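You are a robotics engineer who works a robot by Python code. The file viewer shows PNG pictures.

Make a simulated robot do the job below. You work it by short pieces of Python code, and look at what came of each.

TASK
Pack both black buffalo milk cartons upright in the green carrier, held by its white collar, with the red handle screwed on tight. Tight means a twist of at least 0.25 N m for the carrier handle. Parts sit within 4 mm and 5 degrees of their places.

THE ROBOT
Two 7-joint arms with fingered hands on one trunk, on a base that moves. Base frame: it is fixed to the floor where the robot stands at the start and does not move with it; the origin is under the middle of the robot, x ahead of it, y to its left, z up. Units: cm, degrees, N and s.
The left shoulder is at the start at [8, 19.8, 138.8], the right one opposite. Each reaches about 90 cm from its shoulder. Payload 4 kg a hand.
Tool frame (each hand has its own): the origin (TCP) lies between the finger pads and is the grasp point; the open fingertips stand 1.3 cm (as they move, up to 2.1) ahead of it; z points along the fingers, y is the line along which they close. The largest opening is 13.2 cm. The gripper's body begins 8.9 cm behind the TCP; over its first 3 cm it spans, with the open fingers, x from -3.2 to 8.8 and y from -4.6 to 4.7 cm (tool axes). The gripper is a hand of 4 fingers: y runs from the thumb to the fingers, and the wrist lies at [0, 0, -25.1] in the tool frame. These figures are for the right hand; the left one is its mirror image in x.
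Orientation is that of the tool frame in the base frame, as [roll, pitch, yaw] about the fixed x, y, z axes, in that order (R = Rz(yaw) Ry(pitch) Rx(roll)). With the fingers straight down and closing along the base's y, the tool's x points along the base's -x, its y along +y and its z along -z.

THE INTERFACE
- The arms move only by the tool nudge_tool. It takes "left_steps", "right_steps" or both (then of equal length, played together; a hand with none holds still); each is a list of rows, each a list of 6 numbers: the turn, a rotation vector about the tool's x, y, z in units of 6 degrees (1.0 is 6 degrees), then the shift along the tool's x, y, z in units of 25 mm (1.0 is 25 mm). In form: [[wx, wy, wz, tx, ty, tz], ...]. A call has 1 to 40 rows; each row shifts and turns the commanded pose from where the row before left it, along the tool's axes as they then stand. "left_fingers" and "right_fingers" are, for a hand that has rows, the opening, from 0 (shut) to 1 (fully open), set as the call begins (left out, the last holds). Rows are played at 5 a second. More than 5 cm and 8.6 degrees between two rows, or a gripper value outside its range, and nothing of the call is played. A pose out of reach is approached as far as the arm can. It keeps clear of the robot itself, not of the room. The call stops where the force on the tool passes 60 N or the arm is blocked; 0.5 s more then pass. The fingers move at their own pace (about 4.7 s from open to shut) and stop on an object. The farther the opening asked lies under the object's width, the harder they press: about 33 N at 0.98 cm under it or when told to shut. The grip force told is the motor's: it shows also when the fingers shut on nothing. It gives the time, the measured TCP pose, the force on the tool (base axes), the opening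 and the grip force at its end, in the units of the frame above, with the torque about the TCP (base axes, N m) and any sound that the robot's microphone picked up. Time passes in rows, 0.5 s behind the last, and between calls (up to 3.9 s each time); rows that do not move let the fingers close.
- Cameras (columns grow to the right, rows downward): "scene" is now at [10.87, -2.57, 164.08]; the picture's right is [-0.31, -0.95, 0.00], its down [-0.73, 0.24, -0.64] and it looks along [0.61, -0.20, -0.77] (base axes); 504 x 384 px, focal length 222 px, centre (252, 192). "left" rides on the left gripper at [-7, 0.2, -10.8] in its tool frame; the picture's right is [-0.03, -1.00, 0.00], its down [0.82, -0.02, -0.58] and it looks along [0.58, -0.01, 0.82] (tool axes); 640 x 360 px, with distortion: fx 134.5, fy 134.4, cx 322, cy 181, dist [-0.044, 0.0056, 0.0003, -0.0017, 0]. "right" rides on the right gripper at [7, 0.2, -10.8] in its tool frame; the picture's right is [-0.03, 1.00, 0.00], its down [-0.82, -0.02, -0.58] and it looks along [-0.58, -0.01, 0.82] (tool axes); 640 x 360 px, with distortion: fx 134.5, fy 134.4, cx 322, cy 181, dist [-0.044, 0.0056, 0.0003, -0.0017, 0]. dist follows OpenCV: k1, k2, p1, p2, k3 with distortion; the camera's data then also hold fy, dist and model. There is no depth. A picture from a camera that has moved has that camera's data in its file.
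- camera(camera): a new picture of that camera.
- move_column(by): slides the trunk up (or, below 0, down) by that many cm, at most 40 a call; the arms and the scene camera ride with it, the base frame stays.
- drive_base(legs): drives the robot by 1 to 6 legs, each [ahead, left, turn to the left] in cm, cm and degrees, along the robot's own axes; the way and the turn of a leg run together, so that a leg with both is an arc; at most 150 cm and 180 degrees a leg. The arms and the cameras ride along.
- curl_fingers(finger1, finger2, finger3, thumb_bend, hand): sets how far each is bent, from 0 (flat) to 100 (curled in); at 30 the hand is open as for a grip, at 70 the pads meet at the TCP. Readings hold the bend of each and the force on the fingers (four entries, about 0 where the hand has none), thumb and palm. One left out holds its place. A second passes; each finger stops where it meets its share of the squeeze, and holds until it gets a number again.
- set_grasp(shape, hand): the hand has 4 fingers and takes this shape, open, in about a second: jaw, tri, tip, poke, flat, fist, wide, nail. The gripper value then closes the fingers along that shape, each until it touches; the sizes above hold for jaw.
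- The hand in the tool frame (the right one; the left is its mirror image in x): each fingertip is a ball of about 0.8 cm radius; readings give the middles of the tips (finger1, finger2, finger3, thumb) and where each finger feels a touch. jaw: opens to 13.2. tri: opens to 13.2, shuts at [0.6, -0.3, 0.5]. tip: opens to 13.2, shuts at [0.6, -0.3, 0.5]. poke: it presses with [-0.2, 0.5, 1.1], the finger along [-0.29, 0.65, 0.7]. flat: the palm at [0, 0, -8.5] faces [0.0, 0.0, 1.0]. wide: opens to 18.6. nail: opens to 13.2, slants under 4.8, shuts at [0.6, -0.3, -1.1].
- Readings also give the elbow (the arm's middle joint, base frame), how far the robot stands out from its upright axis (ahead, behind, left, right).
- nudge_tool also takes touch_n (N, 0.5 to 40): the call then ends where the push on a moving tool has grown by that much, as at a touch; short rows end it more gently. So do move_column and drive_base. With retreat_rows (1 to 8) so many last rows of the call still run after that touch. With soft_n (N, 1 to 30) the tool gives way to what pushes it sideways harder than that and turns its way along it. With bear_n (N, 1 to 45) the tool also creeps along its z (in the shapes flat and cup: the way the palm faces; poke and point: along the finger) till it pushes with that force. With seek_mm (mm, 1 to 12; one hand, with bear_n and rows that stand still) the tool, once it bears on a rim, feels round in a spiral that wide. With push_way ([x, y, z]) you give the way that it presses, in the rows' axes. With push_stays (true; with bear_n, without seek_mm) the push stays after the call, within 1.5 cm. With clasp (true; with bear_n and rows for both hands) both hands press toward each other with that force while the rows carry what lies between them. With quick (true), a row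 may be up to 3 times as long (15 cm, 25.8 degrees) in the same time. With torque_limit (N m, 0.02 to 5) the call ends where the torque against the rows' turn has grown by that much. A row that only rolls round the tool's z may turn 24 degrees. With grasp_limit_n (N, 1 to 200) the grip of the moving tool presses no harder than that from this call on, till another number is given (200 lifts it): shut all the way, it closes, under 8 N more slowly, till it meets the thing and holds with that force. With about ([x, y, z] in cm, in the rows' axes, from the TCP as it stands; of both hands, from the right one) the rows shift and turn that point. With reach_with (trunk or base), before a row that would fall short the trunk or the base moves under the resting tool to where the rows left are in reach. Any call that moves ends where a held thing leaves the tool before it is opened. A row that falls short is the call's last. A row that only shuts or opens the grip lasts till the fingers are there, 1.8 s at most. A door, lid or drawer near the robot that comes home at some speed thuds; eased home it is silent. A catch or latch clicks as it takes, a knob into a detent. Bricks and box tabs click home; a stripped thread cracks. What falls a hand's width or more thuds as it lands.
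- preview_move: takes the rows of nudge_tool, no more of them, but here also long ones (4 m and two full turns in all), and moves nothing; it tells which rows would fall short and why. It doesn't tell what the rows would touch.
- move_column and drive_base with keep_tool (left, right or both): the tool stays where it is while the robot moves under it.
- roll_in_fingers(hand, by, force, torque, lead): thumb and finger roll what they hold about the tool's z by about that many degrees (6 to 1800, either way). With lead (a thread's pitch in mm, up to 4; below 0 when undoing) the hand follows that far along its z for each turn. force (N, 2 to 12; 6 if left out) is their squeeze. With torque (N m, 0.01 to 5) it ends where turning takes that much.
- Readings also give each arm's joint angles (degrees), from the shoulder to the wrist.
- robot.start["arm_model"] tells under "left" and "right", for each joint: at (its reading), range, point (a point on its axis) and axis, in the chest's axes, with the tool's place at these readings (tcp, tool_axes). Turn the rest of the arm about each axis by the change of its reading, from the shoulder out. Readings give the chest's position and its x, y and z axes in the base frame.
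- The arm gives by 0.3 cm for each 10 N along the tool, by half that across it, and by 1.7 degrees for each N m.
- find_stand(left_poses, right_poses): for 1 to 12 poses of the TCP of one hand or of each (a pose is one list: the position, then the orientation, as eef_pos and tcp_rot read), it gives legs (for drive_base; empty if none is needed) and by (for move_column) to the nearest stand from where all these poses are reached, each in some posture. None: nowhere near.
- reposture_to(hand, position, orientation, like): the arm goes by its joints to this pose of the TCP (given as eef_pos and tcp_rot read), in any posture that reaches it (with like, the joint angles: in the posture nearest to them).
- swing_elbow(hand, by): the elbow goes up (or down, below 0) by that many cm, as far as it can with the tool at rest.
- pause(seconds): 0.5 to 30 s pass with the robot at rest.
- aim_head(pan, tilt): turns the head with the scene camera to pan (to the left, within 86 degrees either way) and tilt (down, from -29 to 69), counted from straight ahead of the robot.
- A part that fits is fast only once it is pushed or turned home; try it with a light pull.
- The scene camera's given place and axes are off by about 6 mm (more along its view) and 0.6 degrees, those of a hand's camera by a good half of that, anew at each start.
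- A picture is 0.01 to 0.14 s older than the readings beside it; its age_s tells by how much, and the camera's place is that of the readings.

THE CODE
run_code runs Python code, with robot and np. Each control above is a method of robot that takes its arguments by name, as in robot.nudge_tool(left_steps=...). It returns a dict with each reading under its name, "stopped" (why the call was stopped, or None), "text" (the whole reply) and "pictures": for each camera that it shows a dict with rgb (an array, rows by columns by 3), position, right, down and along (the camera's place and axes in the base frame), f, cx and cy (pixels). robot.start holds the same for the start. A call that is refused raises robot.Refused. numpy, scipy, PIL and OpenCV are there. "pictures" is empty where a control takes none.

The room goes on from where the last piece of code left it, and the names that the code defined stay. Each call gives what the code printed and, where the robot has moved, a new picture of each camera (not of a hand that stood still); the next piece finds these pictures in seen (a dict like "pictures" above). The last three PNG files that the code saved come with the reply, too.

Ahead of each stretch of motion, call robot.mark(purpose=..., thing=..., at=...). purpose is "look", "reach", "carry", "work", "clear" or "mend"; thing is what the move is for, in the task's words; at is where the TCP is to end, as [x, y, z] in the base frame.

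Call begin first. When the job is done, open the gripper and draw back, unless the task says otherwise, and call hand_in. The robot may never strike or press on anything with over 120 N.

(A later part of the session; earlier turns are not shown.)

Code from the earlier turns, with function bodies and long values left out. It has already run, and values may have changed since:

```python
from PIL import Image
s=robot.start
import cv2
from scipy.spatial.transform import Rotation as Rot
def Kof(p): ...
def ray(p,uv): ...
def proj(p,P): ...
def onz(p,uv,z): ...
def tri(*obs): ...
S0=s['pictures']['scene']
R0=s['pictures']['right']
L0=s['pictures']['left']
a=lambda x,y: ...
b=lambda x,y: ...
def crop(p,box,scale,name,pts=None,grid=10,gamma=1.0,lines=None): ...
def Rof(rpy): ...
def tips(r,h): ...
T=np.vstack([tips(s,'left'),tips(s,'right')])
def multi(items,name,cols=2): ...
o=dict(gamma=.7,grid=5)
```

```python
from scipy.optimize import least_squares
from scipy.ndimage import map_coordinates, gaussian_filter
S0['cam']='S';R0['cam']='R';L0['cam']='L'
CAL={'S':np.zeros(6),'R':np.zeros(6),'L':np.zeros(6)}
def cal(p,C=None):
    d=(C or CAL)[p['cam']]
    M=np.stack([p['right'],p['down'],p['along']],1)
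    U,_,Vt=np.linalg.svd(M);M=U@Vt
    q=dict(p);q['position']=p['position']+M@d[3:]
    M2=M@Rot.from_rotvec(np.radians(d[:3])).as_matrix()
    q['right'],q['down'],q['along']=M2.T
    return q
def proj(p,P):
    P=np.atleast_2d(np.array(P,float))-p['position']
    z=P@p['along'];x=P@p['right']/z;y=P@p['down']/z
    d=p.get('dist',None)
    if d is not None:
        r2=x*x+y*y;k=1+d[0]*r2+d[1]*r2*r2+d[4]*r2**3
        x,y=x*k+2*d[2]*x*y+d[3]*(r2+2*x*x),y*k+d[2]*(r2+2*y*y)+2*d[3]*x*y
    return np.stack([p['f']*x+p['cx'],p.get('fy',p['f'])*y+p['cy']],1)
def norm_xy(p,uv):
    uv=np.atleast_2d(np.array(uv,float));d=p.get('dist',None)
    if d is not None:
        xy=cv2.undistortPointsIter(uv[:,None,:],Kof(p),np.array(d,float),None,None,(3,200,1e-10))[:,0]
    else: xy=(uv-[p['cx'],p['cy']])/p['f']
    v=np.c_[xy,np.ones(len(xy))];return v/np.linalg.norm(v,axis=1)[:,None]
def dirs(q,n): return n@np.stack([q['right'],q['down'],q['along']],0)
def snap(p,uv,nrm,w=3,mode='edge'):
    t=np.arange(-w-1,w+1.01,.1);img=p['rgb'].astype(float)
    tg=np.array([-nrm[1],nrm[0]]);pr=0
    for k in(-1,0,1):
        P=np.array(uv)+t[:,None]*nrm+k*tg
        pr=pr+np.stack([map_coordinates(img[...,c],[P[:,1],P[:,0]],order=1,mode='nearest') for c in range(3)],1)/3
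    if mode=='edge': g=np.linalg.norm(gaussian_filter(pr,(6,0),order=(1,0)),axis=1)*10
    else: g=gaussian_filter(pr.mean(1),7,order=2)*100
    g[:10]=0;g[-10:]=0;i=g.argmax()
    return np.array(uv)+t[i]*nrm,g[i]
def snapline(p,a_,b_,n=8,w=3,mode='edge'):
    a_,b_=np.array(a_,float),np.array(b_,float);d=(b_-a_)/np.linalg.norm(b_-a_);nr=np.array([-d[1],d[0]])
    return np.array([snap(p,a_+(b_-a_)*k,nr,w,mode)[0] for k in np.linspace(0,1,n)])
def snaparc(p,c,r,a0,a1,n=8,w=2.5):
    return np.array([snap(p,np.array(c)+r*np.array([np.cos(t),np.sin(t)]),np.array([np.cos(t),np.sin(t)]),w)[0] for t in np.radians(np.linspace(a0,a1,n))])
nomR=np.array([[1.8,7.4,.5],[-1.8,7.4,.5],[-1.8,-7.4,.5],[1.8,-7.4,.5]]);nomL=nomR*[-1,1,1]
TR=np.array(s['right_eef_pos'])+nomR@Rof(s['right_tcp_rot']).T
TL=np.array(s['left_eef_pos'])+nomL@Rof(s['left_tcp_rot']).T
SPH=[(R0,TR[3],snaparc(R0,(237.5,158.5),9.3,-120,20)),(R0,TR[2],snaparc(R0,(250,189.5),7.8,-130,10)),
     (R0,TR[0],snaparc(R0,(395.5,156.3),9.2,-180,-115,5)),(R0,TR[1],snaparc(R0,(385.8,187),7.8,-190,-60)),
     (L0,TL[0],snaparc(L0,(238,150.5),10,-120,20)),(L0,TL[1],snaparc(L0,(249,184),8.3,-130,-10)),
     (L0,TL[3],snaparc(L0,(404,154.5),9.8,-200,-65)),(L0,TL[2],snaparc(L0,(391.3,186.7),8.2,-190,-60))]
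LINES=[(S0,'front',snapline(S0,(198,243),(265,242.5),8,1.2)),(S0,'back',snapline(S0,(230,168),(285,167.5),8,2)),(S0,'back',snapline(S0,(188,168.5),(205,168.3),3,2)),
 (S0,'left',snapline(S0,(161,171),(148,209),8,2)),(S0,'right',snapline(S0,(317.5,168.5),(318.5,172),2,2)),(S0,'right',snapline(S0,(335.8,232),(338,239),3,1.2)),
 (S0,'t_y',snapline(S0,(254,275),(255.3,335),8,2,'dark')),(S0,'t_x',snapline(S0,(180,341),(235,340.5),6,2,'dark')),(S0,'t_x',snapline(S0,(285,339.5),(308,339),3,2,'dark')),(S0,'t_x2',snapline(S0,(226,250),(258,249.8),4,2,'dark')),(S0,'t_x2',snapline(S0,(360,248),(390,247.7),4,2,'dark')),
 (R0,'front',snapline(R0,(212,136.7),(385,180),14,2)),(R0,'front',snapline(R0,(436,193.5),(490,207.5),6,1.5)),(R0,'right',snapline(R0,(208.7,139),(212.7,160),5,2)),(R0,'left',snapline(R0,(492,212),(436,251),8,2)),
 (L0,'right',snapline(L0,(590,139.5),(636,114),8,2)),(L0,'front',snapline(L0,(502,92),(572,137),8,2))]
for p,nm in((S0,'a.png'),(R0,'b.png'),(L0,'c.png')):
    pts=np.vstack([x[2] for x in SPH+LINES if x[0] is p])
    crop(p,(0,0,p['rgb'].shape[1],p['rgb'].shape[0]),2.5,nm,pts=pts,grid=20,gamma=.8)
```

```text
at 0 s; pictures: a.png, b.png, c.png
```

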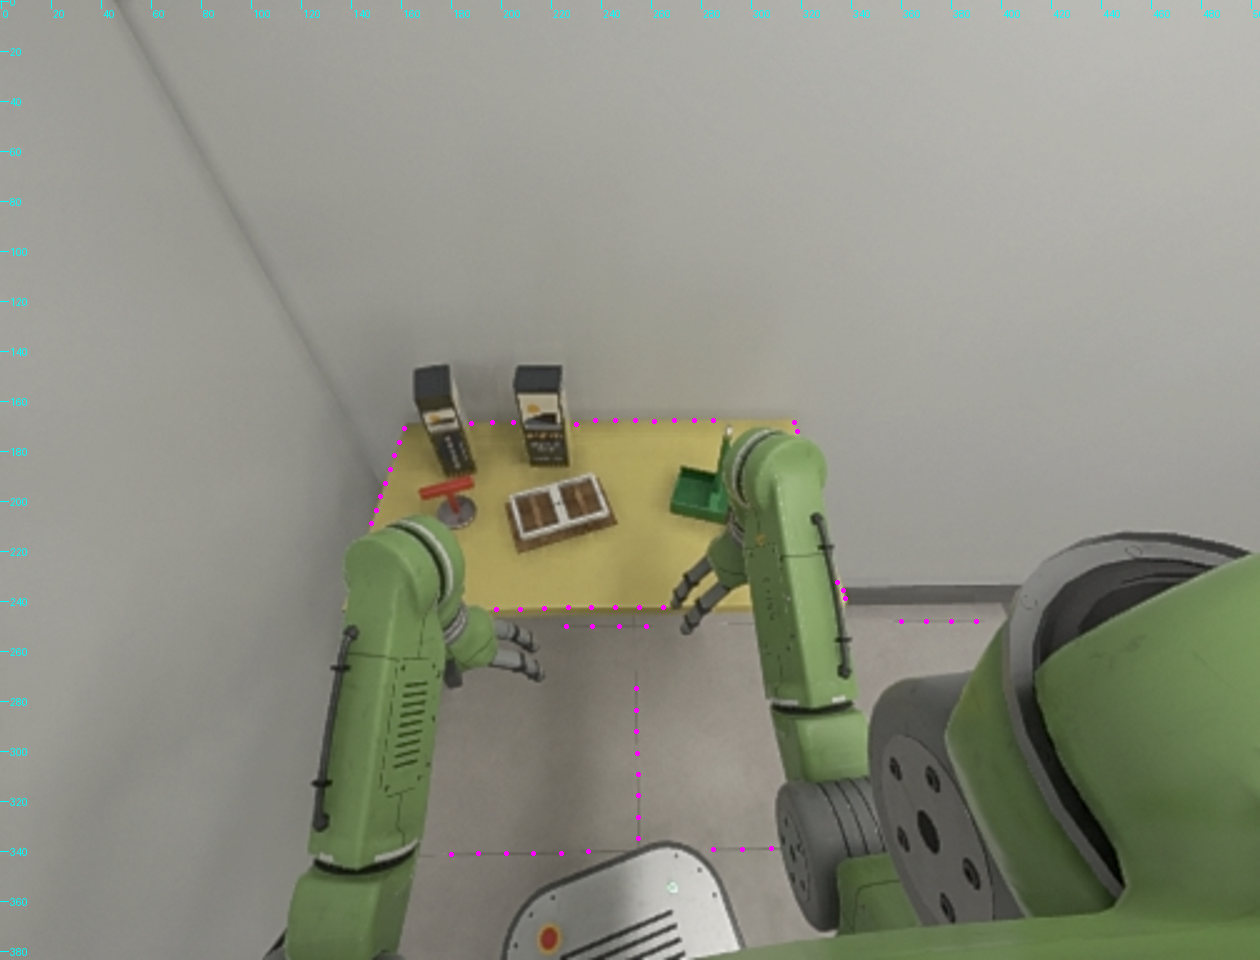

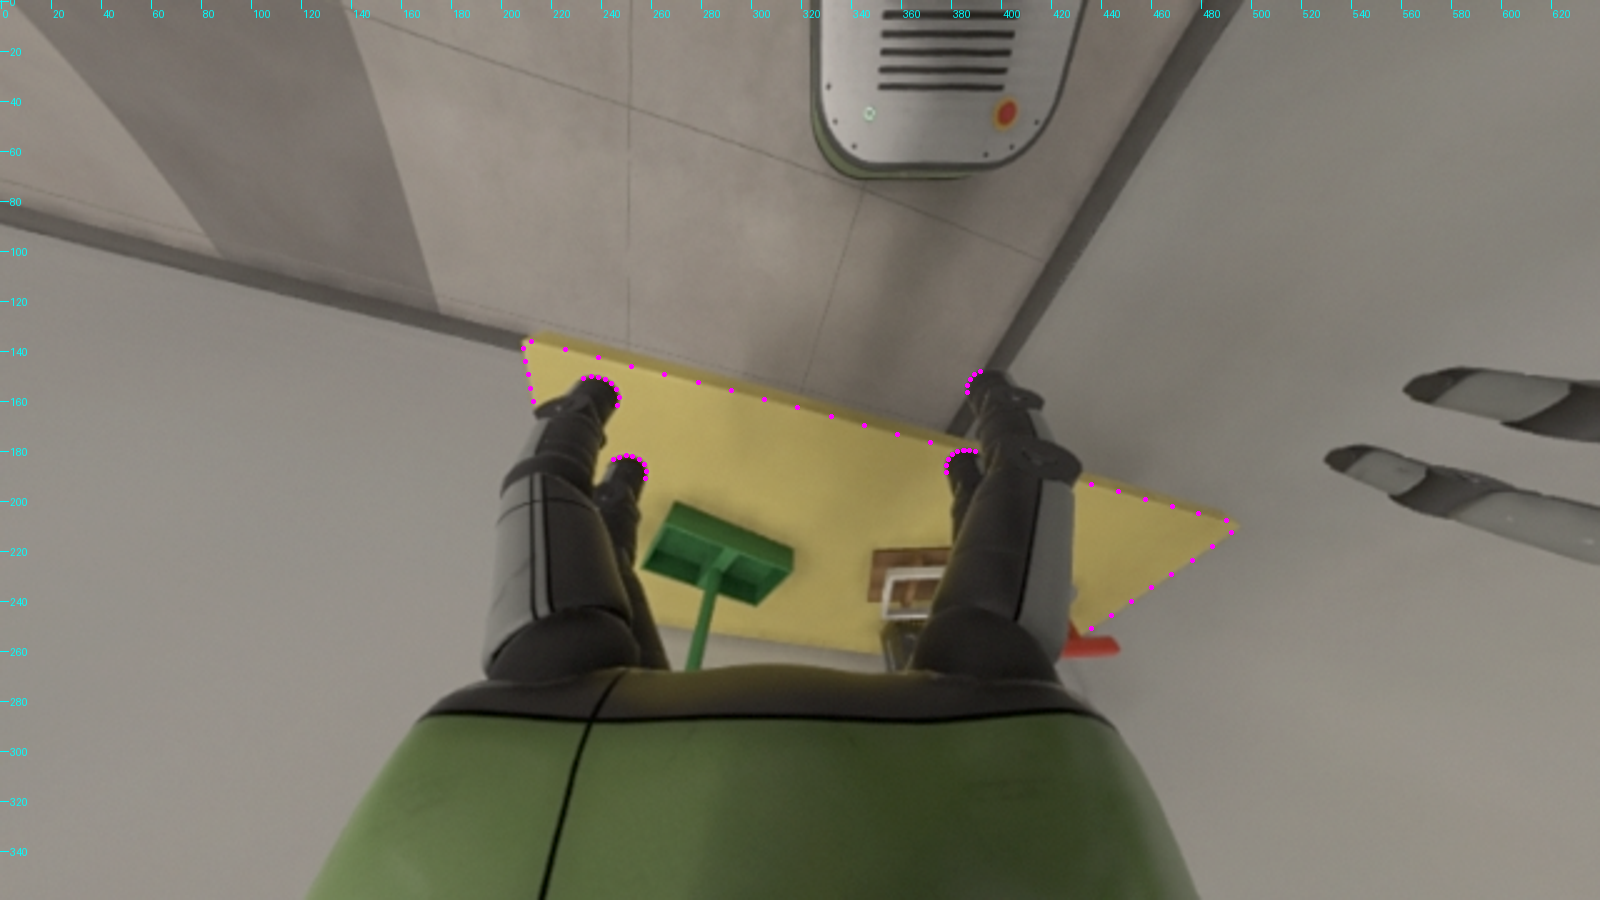

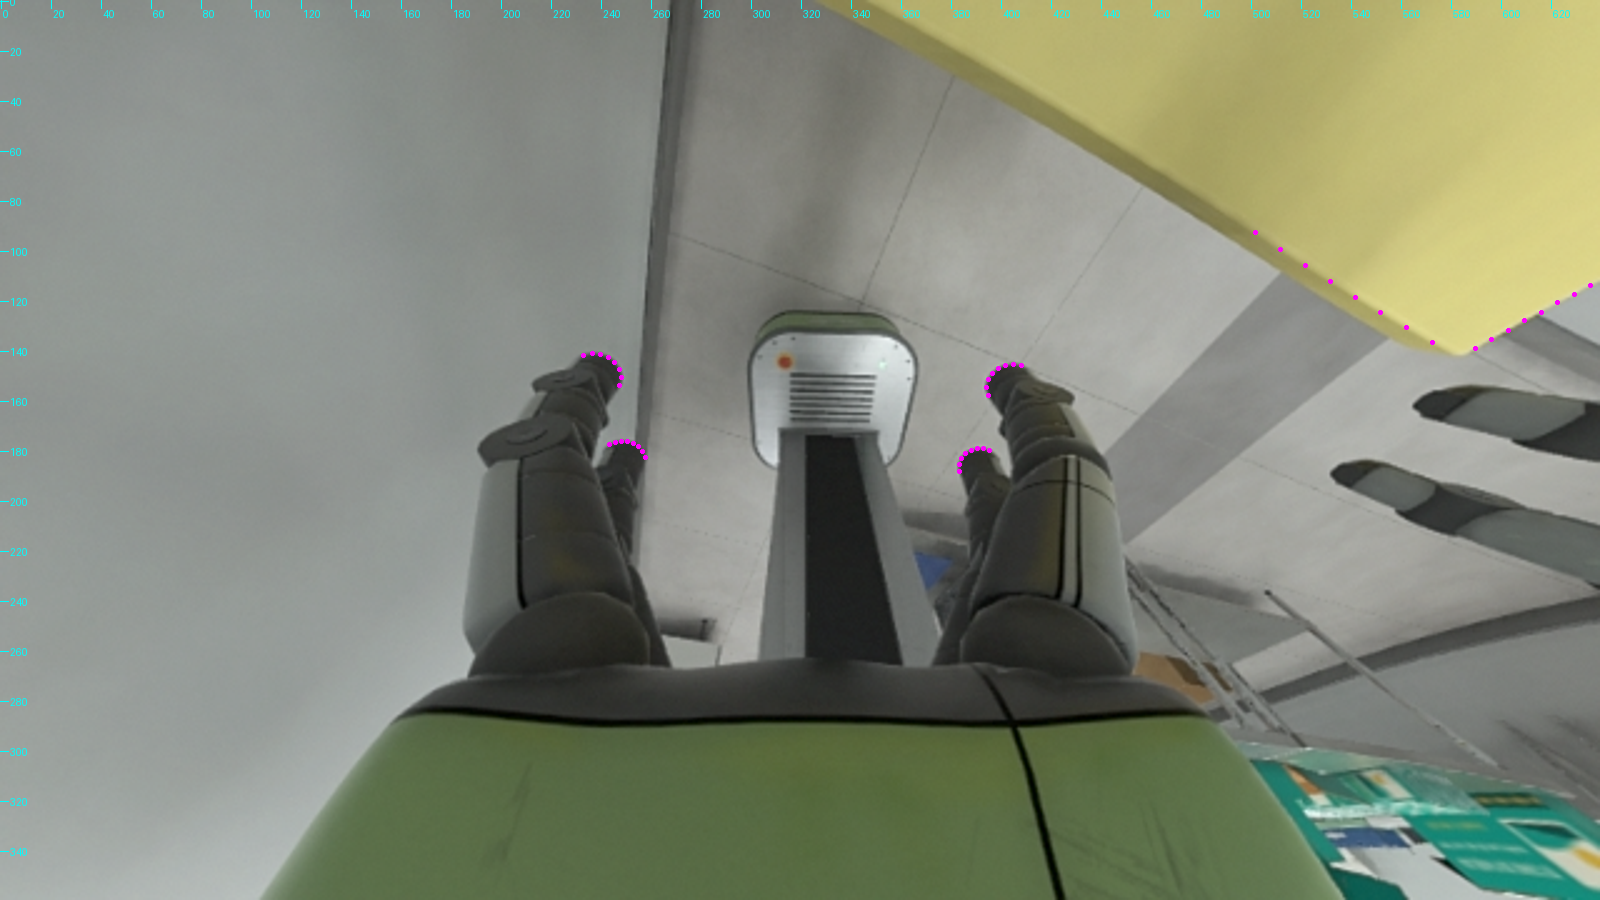

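```python
def sl(p,a_,b_,n=8,w=3,mode='edge',k=2.5): return snapline(p,np.array(a_)/k-.5,np.array(b_)/k-.5,n,w,mode)
LINES+=[(R0,'t_x',sl(R0,(400,22),(620,100),6,2,'dark')),(R0,'t_x',sl(R0,(640,107),(800,165),5,2,'dark')),(R0,'t_x',sl(R0,(890,197),(1030,254),5,2,'dark')),
 (R0,'t_y',sl(R0,(860,197),(805,385),6,2,'dark')),(R0,'t_y2',sl(R0,(631,10),(629,335),9,2,'dark')),
 (R0,'bb_top',sl(R0,(10,226),(510,350),10,3)),(R0,'lb_top',sl(R0,(1238,8),(1015,360),10,3)),(R0,'lb_bot',sl(R0,(1205,8),(985,355),10,3)),(R0,'bb_bot',sl(R0,(10,207),(205,254),5,3)),(R0,'bb_bot',sl(R0,(450,317),(510,332),3,3)),
 (R0,'back',sl(R0,(720,634),(870,653),6,3)),
 (L0,'t_x',sl(L0,(680,237),(850,300),5,2,'dark')),(L0,'t_x',sl(L0,(910,324),(1000,358),4,2,'dark')),(L0,'t_y',sl(L0,(950,87),(865,295),7,2,'dark')),(L0,'t_y2',sl(L0,(1137,195),(1028,353),6,2,'dark')),
 (L0,'lb_top',sl(L0,(669,5),(638,420),10,2)),(L0,'lb_bot',sl(L0,(696,5),(652,420),10,2)),(L0,'front',sl(L0,(880,10),(1240,224),10,3)),
 (S0,'bb_top',snapline(S0,(342,234),(402,233.5),5,2)),(S0,'bb_bot',snapline(S0,(342,241.3),(398,241),5,2))]
PTS=[(S0,TR[1],(269.8,241.0)),(S0,TR[0],(274,251.3)),(S0,TL[3],(213.3,258.3)),(S0,TL[2],(215.3,269.8))]
def linedef(g,name):
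    c,s_=np.cos(np.radians(g['psi'])),np.sin(np.radians(g['psi']));e1=np.array([c,s_,0]);e2=np.array([-s_,c,0]);ez=np.array([0,0,1.])
    z=g['zt'] if name in('front','back','left','right') else (g['hb'] if name.endswith('top') else 0)
    off=g[name[:2]+'_bot']+g['tb'] if name.endswith('top') else g[name]
    if name in('front','back','t_x','t_x2','bb_top','bb_bot'): return e1*off+ez*z,e2
    return e2*off+ez*z,e1
def res_line(q,n,P,d):
    N=np.cross(P-q['position'],d);N/=np.linalg.norm(N);return dirs(q,n)@N*q['f']
def res_sph(q,n,P,r):
    v=P-q['position'];D=np.linalg.norm(v);return (np.arccos(np.clip(dirs(q,n)@(v/D),-1,1))-np.arcsin(r/D))*q['f']
G=dict(psi=-18.5,zt=83,front=51,back=91,left=47,right=-33,t_x=30,t_x2=90,t_y=0,t_y2=-60,bb_bot=95,lb_bot=58,hb=8,tb=1.2,rt=.8)
LN=[(p,nm,norm_xy(p,uv)) for p,nm,uv in LINES];SP=[(p,P,norm_xy(p,uv)) for p,P,uv in SPH]
keys=list(G)
def unpack(x): return {'S':x[:6],'R':x[6:12],'L':x[12:18]},dict(zip(keys,x[18:]))
def F(x,det=False):
    C,g=unpack(x);Q={id(p):cal(p,C) for p in(S0,R0,L0)};r=[]
    for p,nm,n in LN: r.append(res_line(Q[id(p)],n,*linedef(g,nm))/.4)
    for p,P,n in SP: r.append(res_sph(Q[id(p)],n,P,g['rt'])/.8)
    for p,P,uv in PTS: r.append((proj(Q[id(p)],P)[0]-uv)/.4)
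    r+=[C['S']/[.6,.6,.6,.6,.6,1],C['R']/.35,C['L']/.35,np.array([(g['tb']-1.2)/.5])]
    return r if det else np.concatenate(r)
sol=least_squares(F,np.r_[np.zeros(18),list(G.values())],loss='soft_l1')
C,g=unpack(sol.x);print(C);print({k:round(v,2) for k,v in g.items()})
print(np.sqrt(np.diag(np.linalg.inv(sol.jac.T@sol.jac))))
for it,r in zip(LN+SP+PTS,F(sol.x,True)): print(it[0]['cam'],it[1],r)
CAL.update(C);G.update(g)
```

```text
{'S': array([-0.92,  0.14, -0.02, -0.09,  0.59, -0.64]), 'R': array([-0.32,  0.46, -0.14,  0.41,  0.06, -0.23]), 'L': array([ 0.45, -0.01, -0.02,  0.18,  0.29,  0.35])}
{'psi': np.float64(-17.29), 'zt': np.float64(83.47), 'front': np.float64(50.22), 'back': np.float64(91.87), 'left': np.float64(45.39), 'right': np.float64(-34.18), 't_x': np.float64(26.17), 't_x2': np.float64(85.36), 't_y': np.float64(-1.81), 't_y2': np.float64(-60.93), 'bb_bot': np.float64(91.15), 'lb_bot': np.float64(56.09), 'hb': np.float64(10.03), 'tb': np.float64(1.4), 'rt': np.float64(0.79)}
[0.17 0.14 0.11 0.25 0.23 0.32 0.15 0.1  0.09 0.04 0.06 0.08 0.17 0.09 0.1  0.04 0.06 0.07 0.1  0.14 0.07 0.32 0.3  0.18 0.28 0.38 0.2  0.24 0.36 0.21 0.55
 0.3  0.03]
S front [-0.28  0.26  0.8   0.88  0.49  0.33 -0.07 -0.47]
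S back [-2.51  1.16  1.14  0.12 -0.15  0.07  0.29  0.02]
S back [-0.43 -0.17  0.34]
S left [ 0.4  -0.09  0.07  0.01 -0.05 -0.11  0.04 -0.01]
S right [-0.24  0.21]
S right [-2.1   0.75  0.52]
S t_y [ 0.25 -0.22 -0.68 -0.23  0.43  0.41 -0.03 -0.46]
S t_x [ 0.2   0.17 -0.2  -0.58 -0.79  0.2 ]
S t_x [ 0.03 -0.28 -0.42]
S t_x2 [ 0.46  0.24 -0.21 -0.66]
S t_x2 [ 0.61  0.28 -0.23 -0.53]
R front [-0.11 -0.03  0.04  0.08 -0.14  0.06 -0.26  0.11 -0.05 -0.01  0.48  0.43  0.1  -0.93]
R front [-0.26 -0.23  0.14  0.13  0.11 -0.22]
R right [-0.02 -0.06 -0.08 -0.09  0.08]
R left [ 0.09 -0.17 -0.09 -0.02 -0.13 -0.01 -0.08 -0.07]
L right [ 0.03 -0.01  0.06 -0.    0.19 -0.04 -0.01 -0.02]
L front [0.24 0.19 0.11 0.16 0.13 0.16 0.16 0.24]
R t_x [-0.04 -0.22 -0.14  0.14  0.18  0.37]
R t_x [ 0.25  0.32  0.26 -0.12  0.24]
R t_x [ 0.14  0.02  0.04 -0.11 -0.11]
R t_y [-0.05  0.29  0.45  0.16  0.34  0.29]
R t_y2 [-0.28  0.06 -0.36  0.24  0.12 -0.12  1.5  -0.35 -0.08]
R bb_top [ 0.02  0.04  0.01 -0.07 -0.06  0.03  0.2  -0.18 -0.27 -0.03]
R lb_top [-0.16 -0.03 -0.03  0.02  0.06  0.01 -0.06 -0.02  0.1   0.29]
R lb_bot [-0.17 -0.14 -0.2  -0.13 -0.12 -0.09 -0.08  0.03 -0.14  0.15]
R bb_bot [ 0.03  0.05 -0.06 -0.11  0.05]
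R bb_bot [-0.07 -0.   -0.12]
R back [-0.31 -0.2   0.02 -0.45 -0.04 -0.11]
L t_x [ 0.04  0.22  0.19  0.16 -0.08]
L t_x [ 0.01 -0.1   0.1  -0.19]
L t_y [ 0.17 -0.14 -0.3  -0.26 -0.   -0.14 -0.28]
L t_y2 [ 0.05 -0.01 -0.07 -0.08  0.17 -0.25]
L lb_top [ 0.14 -0.01  0.34  0.09 -0.44 -0.06 -0.35 -0.25 -0.13 -0.01]
L lb_bot [ 0.33  0.65  0.28  0.02  0.35 -0.31  0.37  0.13 -0.11 -0.55]
L front [-0.43 -0.5  -0.3  -0.22 -0.14 -0.07 -0.12  0.09  0.13  0.14]
S bb_top [-0.74  0.4   0.42  0.02 -0.16]
S bb_bot [ 0.23 -0.05 -0.11  0.03  0.37]
R [ 36.14 -33.27  98.15] [ 0.29  0.42  0.29  0.28  0.18  0.11  0.05 -0.39]
R [ 39.74 -33.27  98.15] [-0.16 -0.4  -0.4  -0.4  -0.22 -0.08  0.18  0.27]
R [ 36.14 -18.47  98.15] [-0.06  0.07  0.26  0.41  0.46]
R [ 39.74 -18.47  98.15] [ 0.1   0.02 -0.13 -0.25 -0.41 -0.46 -0.33 -0.16]
L [39.84 15.44 98.16] [ 0.15  0.21  0.26  0.34  0.23  0.24  0.15 -0.27]
L [36.24 15.44 98.17] [ 0.23  0.03 -0.16 -0.34 -0.4  -0.26 -0.29  0.26]
L [39.84  0.64 98.13] [-0.26  0.1   0.14  0.14  0.22  0.19  0.33  0.19]
L [36.24  0.64 98.14] [ 0.01 -0.04 -0.13 -0.28 -0.37 -0.38 -0.15 -0.24]
S [ 39.74 -18.47  98.15] [ 1.64 -0.08]
S [ 36.14 -18.47  98.15] [ 1.51 -1.  ]
S [39.84  0.64 98.13] [-2.23  0.37]
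S [36.24  0.64 98.14] [-1.   -0.75]
at 0 s; pictures: none, as the robot has not moved
```

```python
psi=G['psi'];Rr=Rot.from_euler('z',psi,degrees=True).as_matrix()
room=lambda P:np.array(P)@Rr
base=lambda P:np.array(P)@Rr.T
Sc,Rc,Lc=cal(S0),cal(R0),cal(L0);zt=G['zt']
def t2(us,ur):
    X,e=tri((Sc,us),(Rc,ur));return room(X),e
print('carrier NL top',t2((267.8,200.3),(317,227.5)),'FL top',t2((272,185.6),(302,242)),'NL bot',t2((267.3,204.6),(316.8,219)))
for uv in[(269.5,200),(316.8,219)]: print('car bot',room(onz(Rc,uv,zt)))
for uv in[(265,208.5),(317,227.5),(302,242),(256,226.5)]: print('car top',room(onz(Rc,uv,zt+3.2)))
print('wood NR',t2((246.5,208.8),(348.7,219.7)))
print('collar NR top',t2((243.3,204.8),(354,229.5)),'FR top',t2((236.8,188.5),(352,247.3)))
for nm,uv in dict(A_bl=(177.8,190.5),A_br=(190,188.7),B_bl=(211.7,186),B_br=(227.2,186),hbase=(182.3,204.5)).items(): print(nm,room(onz(Sc,uv,zt)))
def height(q,P,uv):
    o_,v=ray(q,uv);t=((P-o_)[:2]@v[:2])/(v[:2]@v[:2]);return o_+t*v
for bt,tp in(((177.8,190.5),(165.3,159)),((190,188.7),(179.5,157.3)),((211.7,186),(205,155.7)),((227.2,186),(223.5,155.5))):
    print(room(height(Sc,onz(Sc,bt,zt),tp)))
for uv in[(165.3,159),(179.5,157.3),(179,145.3),(165,147.3),(205,155.7),(223.5,155.5),(224.3,145.6),(206.3,145.7)]: print(room(onz(Sc,uv,zt+19.5)))
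for uv in[(203.3,197.8),(236.8,188.5),(243.3,204.8),(208,215)]: print('collar',room(onz(Sc,uv,zt+4)))
print('handle left end',t2((167.8,197.5),(445.5,257.8)))
print('handle bar',room(height(Sc,onz(Sc,(182.3,204.2),zt+.5),(178,194.7))))
pc=(onz(Rc,(265,208.5),zt+3.2)+onz(Rc,(302,242),zt+3.2))/2
print('post',room(pc),room(height(Sc,pc,(291.3,170))),room(height(Sc,pc,(290.5,174))))
```

```text
carrier NL top (array([68.75, -7.15, 86.38]), [0.07, 0.07]) FL top (array([77.27, -9.69, 86.39]), [0.03, 0.03]) NL bot (array([68.76, -7.18, 83.3 ]), [0.05, 0.05])
car bot [ 64.55 -21.37  83.47]
car bot [68.61 -7.26 83.47]
car top [ 64.41 -21.5   86.67]
car top [68.26 -7.21 86.67]
car top [76.82 -9.78 86.67]
car top [ 72.65 -23.69  86.67]
wood NR (array([66.5 ,  2.19, 83.36]), [0.04, 0.04])
collar NR top (array([66.63,  3.46, 86.38]), [0.08, 0.08]) FR top (array([75.3 ,  6.51, 86.9 ]), [0.03, 0.03])
A_bl [77.4  34.43 83.47]
A_br [78.42 28.88 83.47]
B_bl [79.96 18.78 83.47]
B_br [79.84 11.38 83.47]
hbase [69.24 30.86 83.47]
[ 77.43  34.37 103.28]
[ 78.42  28.9  103.23]
[ 79.93  18.89 102.61]
[ 79.86  11.28 102.68]
[ 77.77  34.54 102.97]
[ 78.7   29.02 102.97]
[ 86.3   30.66 102.97]
[ 85.07  36.33 102.97]
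[ 79.52  18.79 102.97]
[ 79.53  11.23 102.97]
[ 85.83  11.29 102.97]
[ 85.87  18.97 102.97]
collar [69.78 20.89 87.47]
collar [74.85  6.46 87.47]
collar [65.76  3.46 87.47]
collar [60.83 17.89 87.47]
handle left end (array([67.39, 34.71, 91.04]), [0.01, 0.01])
handle bar [68.97 30.84 90.85]
post [ 70.62 -15.64  86.67] [ 70.68 -15.42 103.11] [ 70.68 -15.42 100.89]
at 0 s; pictures: none, as the robot has not moved
```

```python
AM=s['arm_model']
def fk(h,q,allp=False):
    m=AM[h];R=np.eye(3);t=np.zeros(3);ps=[]
    for i in range(7):
        ax=np.array(m['axis'][i]);ax=ax/np.linalg.norm(ax);p=np.array(m['point'][i])
        ps.append(R@p+t)
        Ri=Rot.from_rotvec(ax*np.radians(q[i]-m['at'][i])).as_matrix()
        t=t+R@(p-Ri@p);R=R@Ri
    out=(R@np.array(m['tcp'])+t,R@np.array(m['tool_axes']).T)
    return out+(np.array(ps),) if allp else out
def ik(h,P,R,q0):
    rg=np.array(AM[h]['range'])
    def f(q):
        p,r=fk(h,q);return np.r_[p-P,np.degrees(Rot.from_matrix(r@R.T).as_rotvec())*.5,(q-q0)*1e-3]
    r=least_squares(f,np.clip(q0,rg[:,0]+1.1,rg[:,1]-1.1),bounds=(rg[:,0]+1,rg[:,1]-1))
    return r.x,np.linalg.norm(r.fun[:6])
def Rdown(h,thc):
    c=np.array([np.cos(np.radians(thc)),np.sin(np.radians(thc)),0]);x=-c if h=='left' else c;z=np.array([0,0,-1.])
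    return np.stack([x,np.cross(z,x),z],1)
q0=np.array(s['left_joint angles']);q0[6]=0
for z in(86,92,99,104,108,112,116):
    print(z,end=': ')
    for d in(30,35,40,45,50,55,60):
        q,e=ik('left',np.array([7.84+d,19.8,z-138.74]),Rdown('left',160),q0)
        print(f"{d}:{'ok' if e<.05 else 'X%.1f'%e}({q[1]:.0f},{q[2]:.0f},{q[3]:.0f},{q[5]:.0f})",end=' ')
    print()
```

```text
86: 30:ok(-32,49,83,124) 35:ok(-22,47,74,124) 40:ok(-10,44,65,122) 45:ok(2,38,56,118) 50:ok(16,29,46,113) 55:ok(35,16,35,103) 60:X1.1(65,-12,19,84) 
92: 30:ok(-35,56,88,140) 35:ok(-24,54,78,139) 40:ok(-12,51,69,137) 45:ok(0,45,60,133) 50:ok(14,37,51,127) 55:ok(30,25,40,118) 60:ok(55,4,26,102) 
99: 30:ok(-41,74,84,158) 35:ok(-28,71,74,157) 40:ok(-15,64,66,155) 45:ok(-1,55,59,150) 50:ok(14,45,52,143) 55:ok(29,33,44,134) 60:ok(48,17,33,120) 
104: 30:ok(-50,93,75,163) 35:ok(-34,89,63,163) 40:ok(-18,80,56,162) 45:ok(-2,68,51,160) 50:ok(14,53,48,155) 55:ok(30,38,43,145) 60:ok(48,21,34,131) 
108: 30:X2.6(-52,94,80,163) 35:X2.0(-36,94,63,163) 40:X0.2(-20,94,44,163) 45:ok(-3,81,40,163) 50:ok(14,63,41,162) 55:ok(31,43,41,154) 60:ok(50,24,35,140) 
112: 30:X5.4(-55,94,87,163) 35:X4.9(-37,94,67,163) 40:X3.1(-17,94,44,163) 45:ok(-1,93,26,163) 50:ok(16,74,28,163) 55:ok(33,50,34,161) 60:ok(52,27,34,148) 
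116: 30:X8.1(-58,94,93,163) 35:X7.7(-37,94,72,163) 40:X5.8(-12,94,41,163) 45:X1.9(8,94,16,163) 50:ok(20,82,16,163) 55:ok(36,58,23,163) 60:ok(55,29,31,155)
at 0 s; pictures: none, as the robot has not moved
```

```python
LOG=[]
def show(r,hs=('left','right')):
    LOG.append(r)
    print('t',r['time_s'],'stopped',r['stopped'],{k:r[k] for k in r if 'sound' in k or 'heard' in k})
    for h in hs:
        if h+'_eef_pos' in r: print(' ',h,'room',room(r[h+'_eef_pos']),'rot',r[h+'_tcp_rot'],'F',r[h+'_ft_force'],'M',r[h+'_moment'],'w',r[h+'_grip_width'],'gf',r[h+'_gripper_force'],'ff',r[h+'_finger forces'],'q',r[h+'_joint angles'])
    return r
robot.mark(purpose='reach',thing='first milk carton',at=[float(v) for v in base([59.6,-0.8,98.65])])
r=show(robot.drive_base(legs=[[20.8,-3.5,-27.3]]))
print(r['text'])
```

```text
t 3.0 stopped None {}
  left room [59.87 -0.72 98.57] rot [179.9, -0.3, 153.0] F [0.9, 0.3, -0.4] M [0.02, 0.0, -0.02] w 13.21 gf 0.0 ff [0.1, 0.0, 0.1, 0.0, 0.0, 0.1] q [-21.3, -36.1, 73.3, 78.8, 112.5, 156.6, -136.2]
  right room [ 54.   -34.01  98.62] rot [180.0, -0.2, 153.0] F [0.9, 0.0, 0.1] M [0.03, -0.02, 0.0] w 13.21 gf 0.0 ff [0.1, 0.0, 0.0, 0.0, 0.0, 0.0] q [11.5, -37.5, 69.8, 85.3, 107.3, 162.3, 5.7]
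time_s: 3.0
left_eef_pos: [56.95, -18.48, 98.57]
left_tcp_rot: [179.9, -0.3, 153.0]
left_ft_force: [0.9, 0.3, -0.4]
left_moment: [0.02, 0.0, -0.02]
left_grip_width: 13.21
left_gripper_force: 0.0
left_shape: jaw
left_bend: [30.0, 30.0, 30.0, 30.0]
left_finger forces: [0.1, 0.0, 0.1, 0.0, 0.0, 0.1]
left_fingertips: [[-1.82, 7.47, 0.47], [1.78, 7.36, 0.5], [1.8, -7.42, 0.54], [-1.84, -7.34, 0.5]]
left_joint angles: [-21.3, -36.1, 73.3, 78.8, 112.5, 156.6, -136.2]
left_elbow: [37.48, 3.28, 113.81]
right_eef_pos: [41.45, -48.53, 98.62]
right_tcp_rot: [180.0, -0.2, 153.0]
right_ft_force: [0.9, 0.0, 0.1]
right_moment: [0.03, -0.02, 0.0]
right_grip_width: 13.21
right_gripper_force: 0.0
right_shape: jaw
right_bend: [30.0, 30.0, 30.0, 30.0]
right_finger forces: [0.1, 0.0, 0.0, 0.0, 0.0, 0.0]
right_fingertips: [[1.87, 7.47, 0.52], [-1.87, 7.44, 0.48], [-1.83, -7.41, 0.45], [1.77, -7.37, 0.49]]
right_joint angles: [11.5, -37.5, 69.8, 85.3, 107.3, 162.3, 5.7]
right_elbow: [18.81, -30.77, 113.19]
trunk travel left (down, up): [-79.5, 4.5]
robot x, y, heading: [19.2, -8.34, -26.8]
stands out: [47.7, 27.5, 30.5, 34.2]
chest position: [19.48, -8.38, 138.37]
chest axes: [[0.891, -0.454, -0.0028], [0.454, 0.891, 0.0008], [0.0021, -0.0019, 1.0]]
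head pan, tilt: [-18.2, 49.9]
at 3 s; pictures: scene, right, left
```

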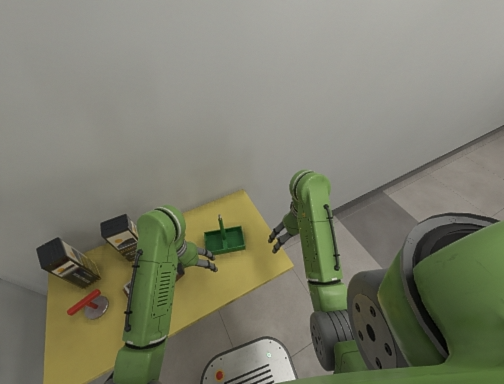

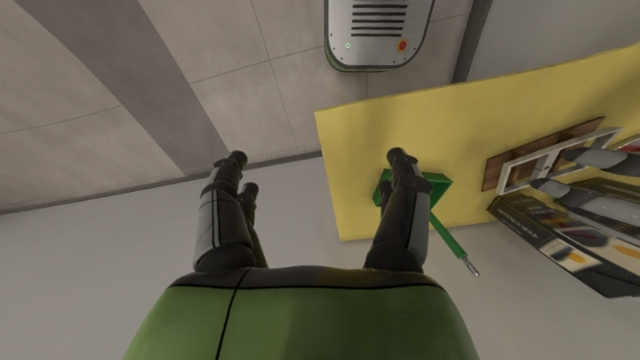

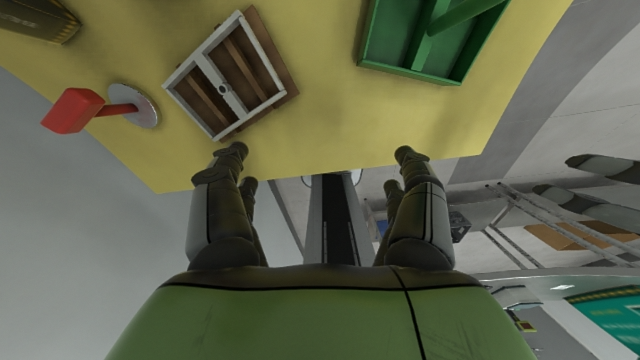

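```python
def keep(d):
    out={}
    for c,k in(('scene','S'),('right','R'),('left','L')):
        if c in d: p=dict(d[c]);p['cam']=k;out[k]=p
    return out
P1=keep(seen);S1,R1,L1=P1['S'],P1['R'],P1['L']
crop(L1,(30,0,310,160),5.5,'a.png',gamma=.7)
crop(L1,(345,0,520,100),8,'b.png',gamma=.6)
crop(R1,(360,100,640,310),5.3,'c.png',gamma=.7)
```

```text
at 3 s; pictures: a.png, b.png, c.png
```

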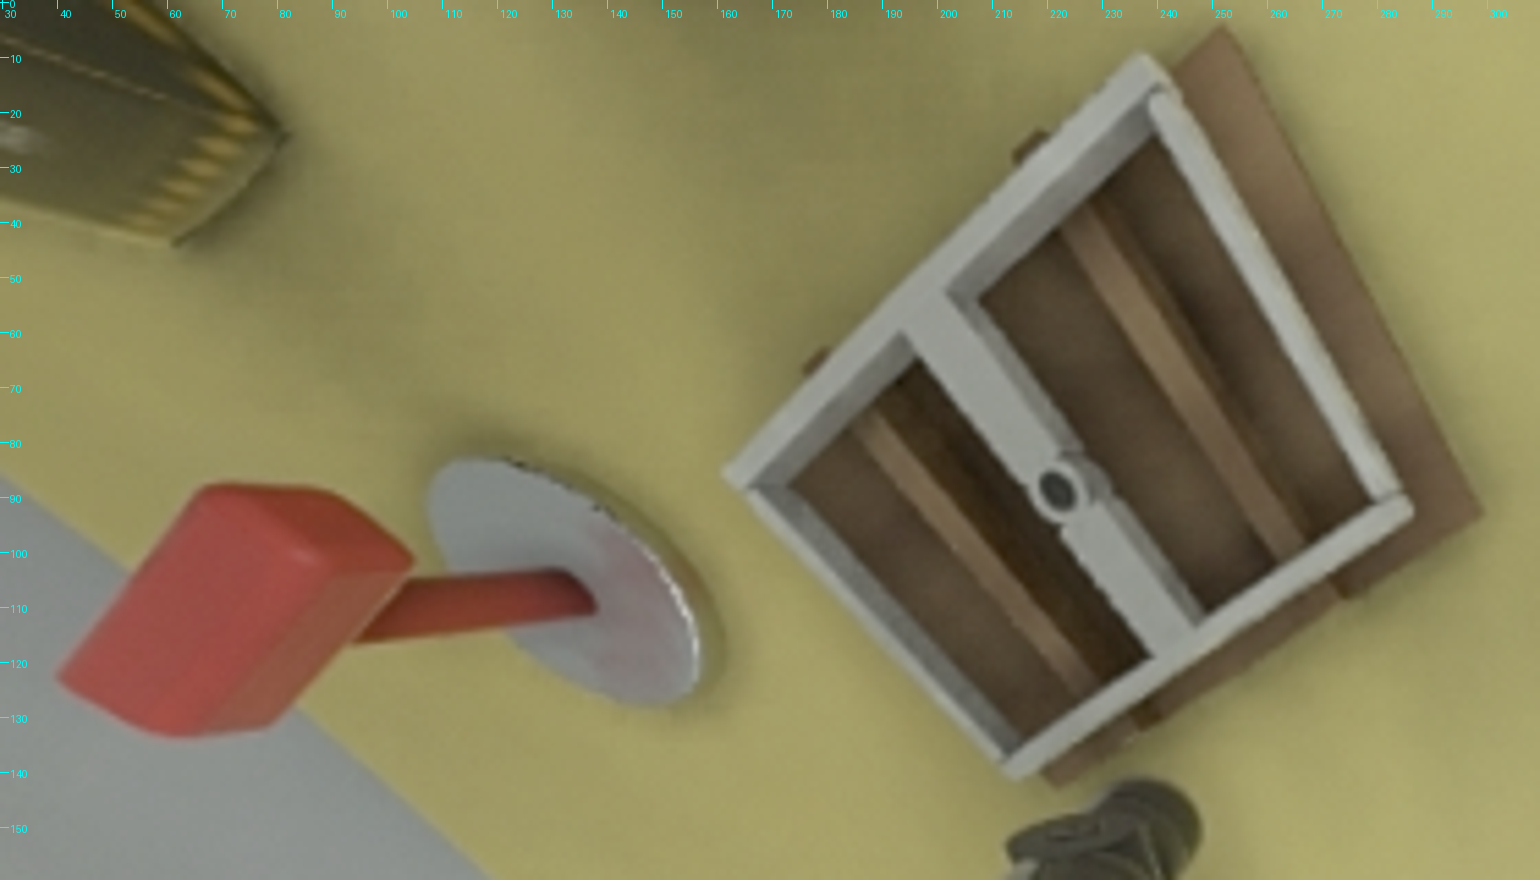

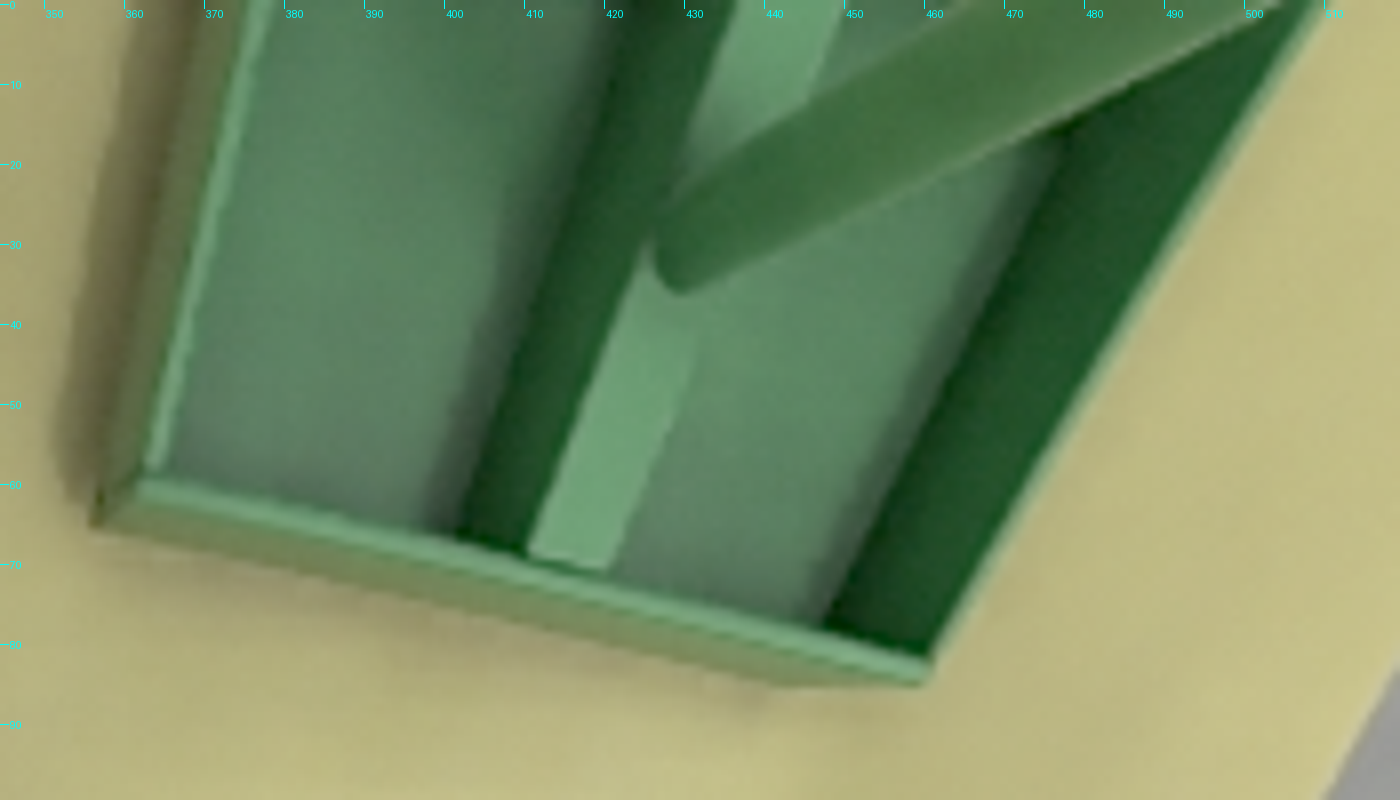

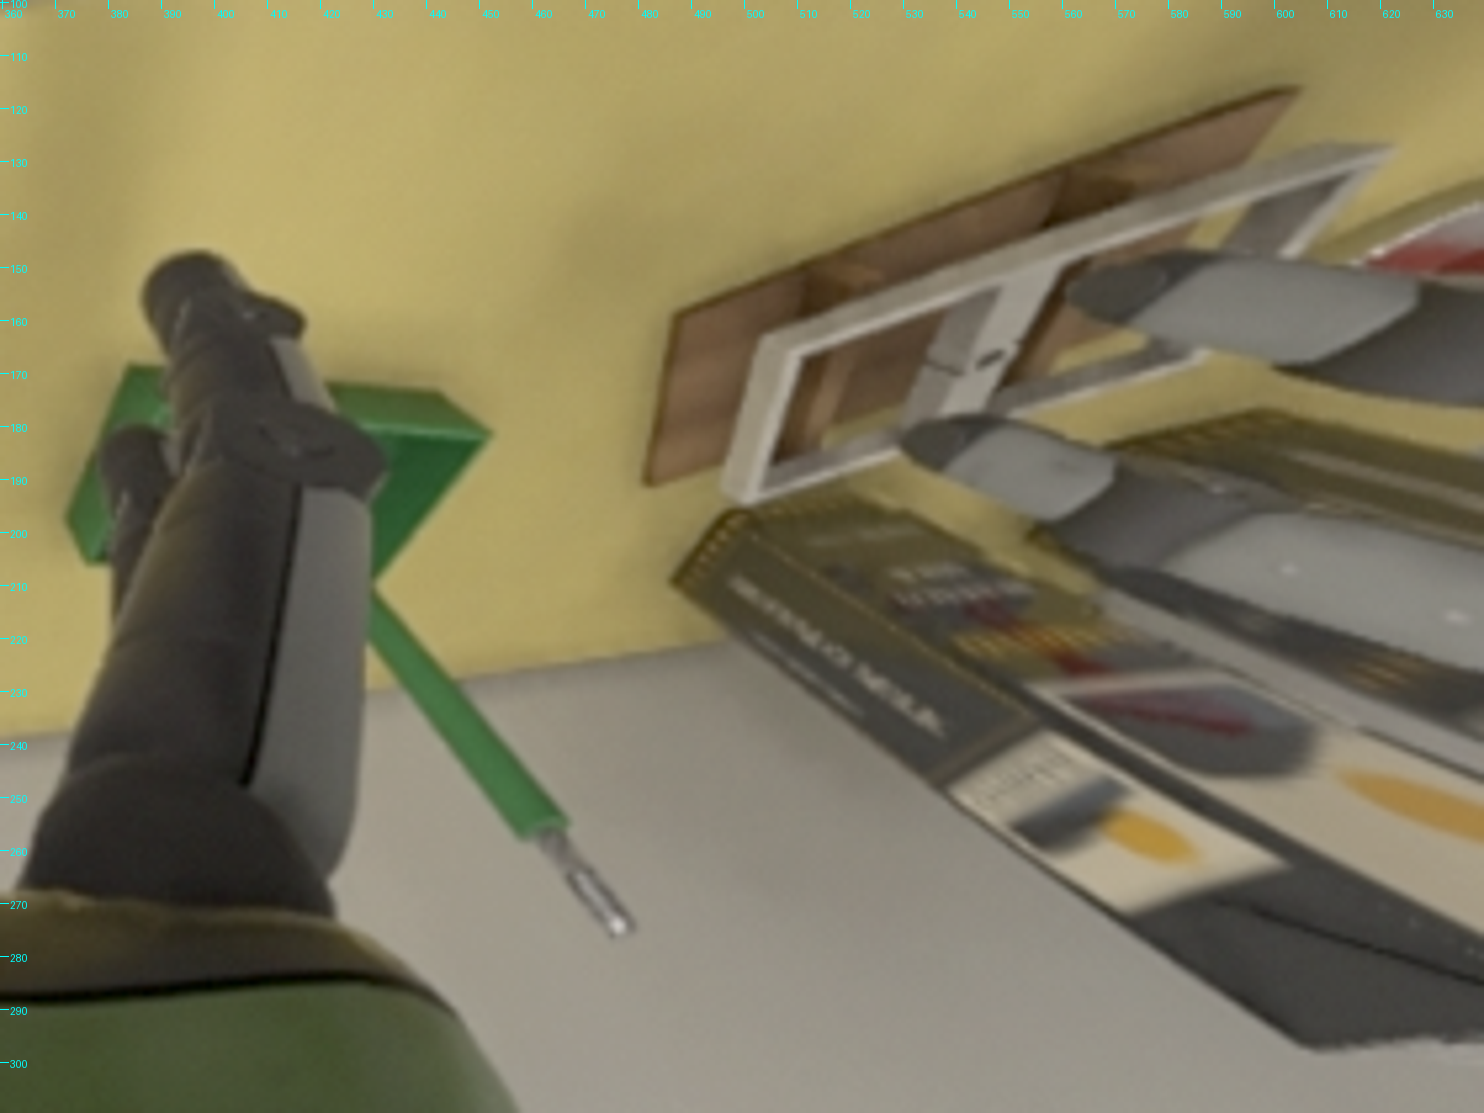

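```python
crop(S1,(190,185,300,280),12,'a.png',gamma=.7)
crop(S1,(30,205,150,330),10,'b.png',gamma=.7)
```

```text
at 3 s; pictures: a.png, b.png
```

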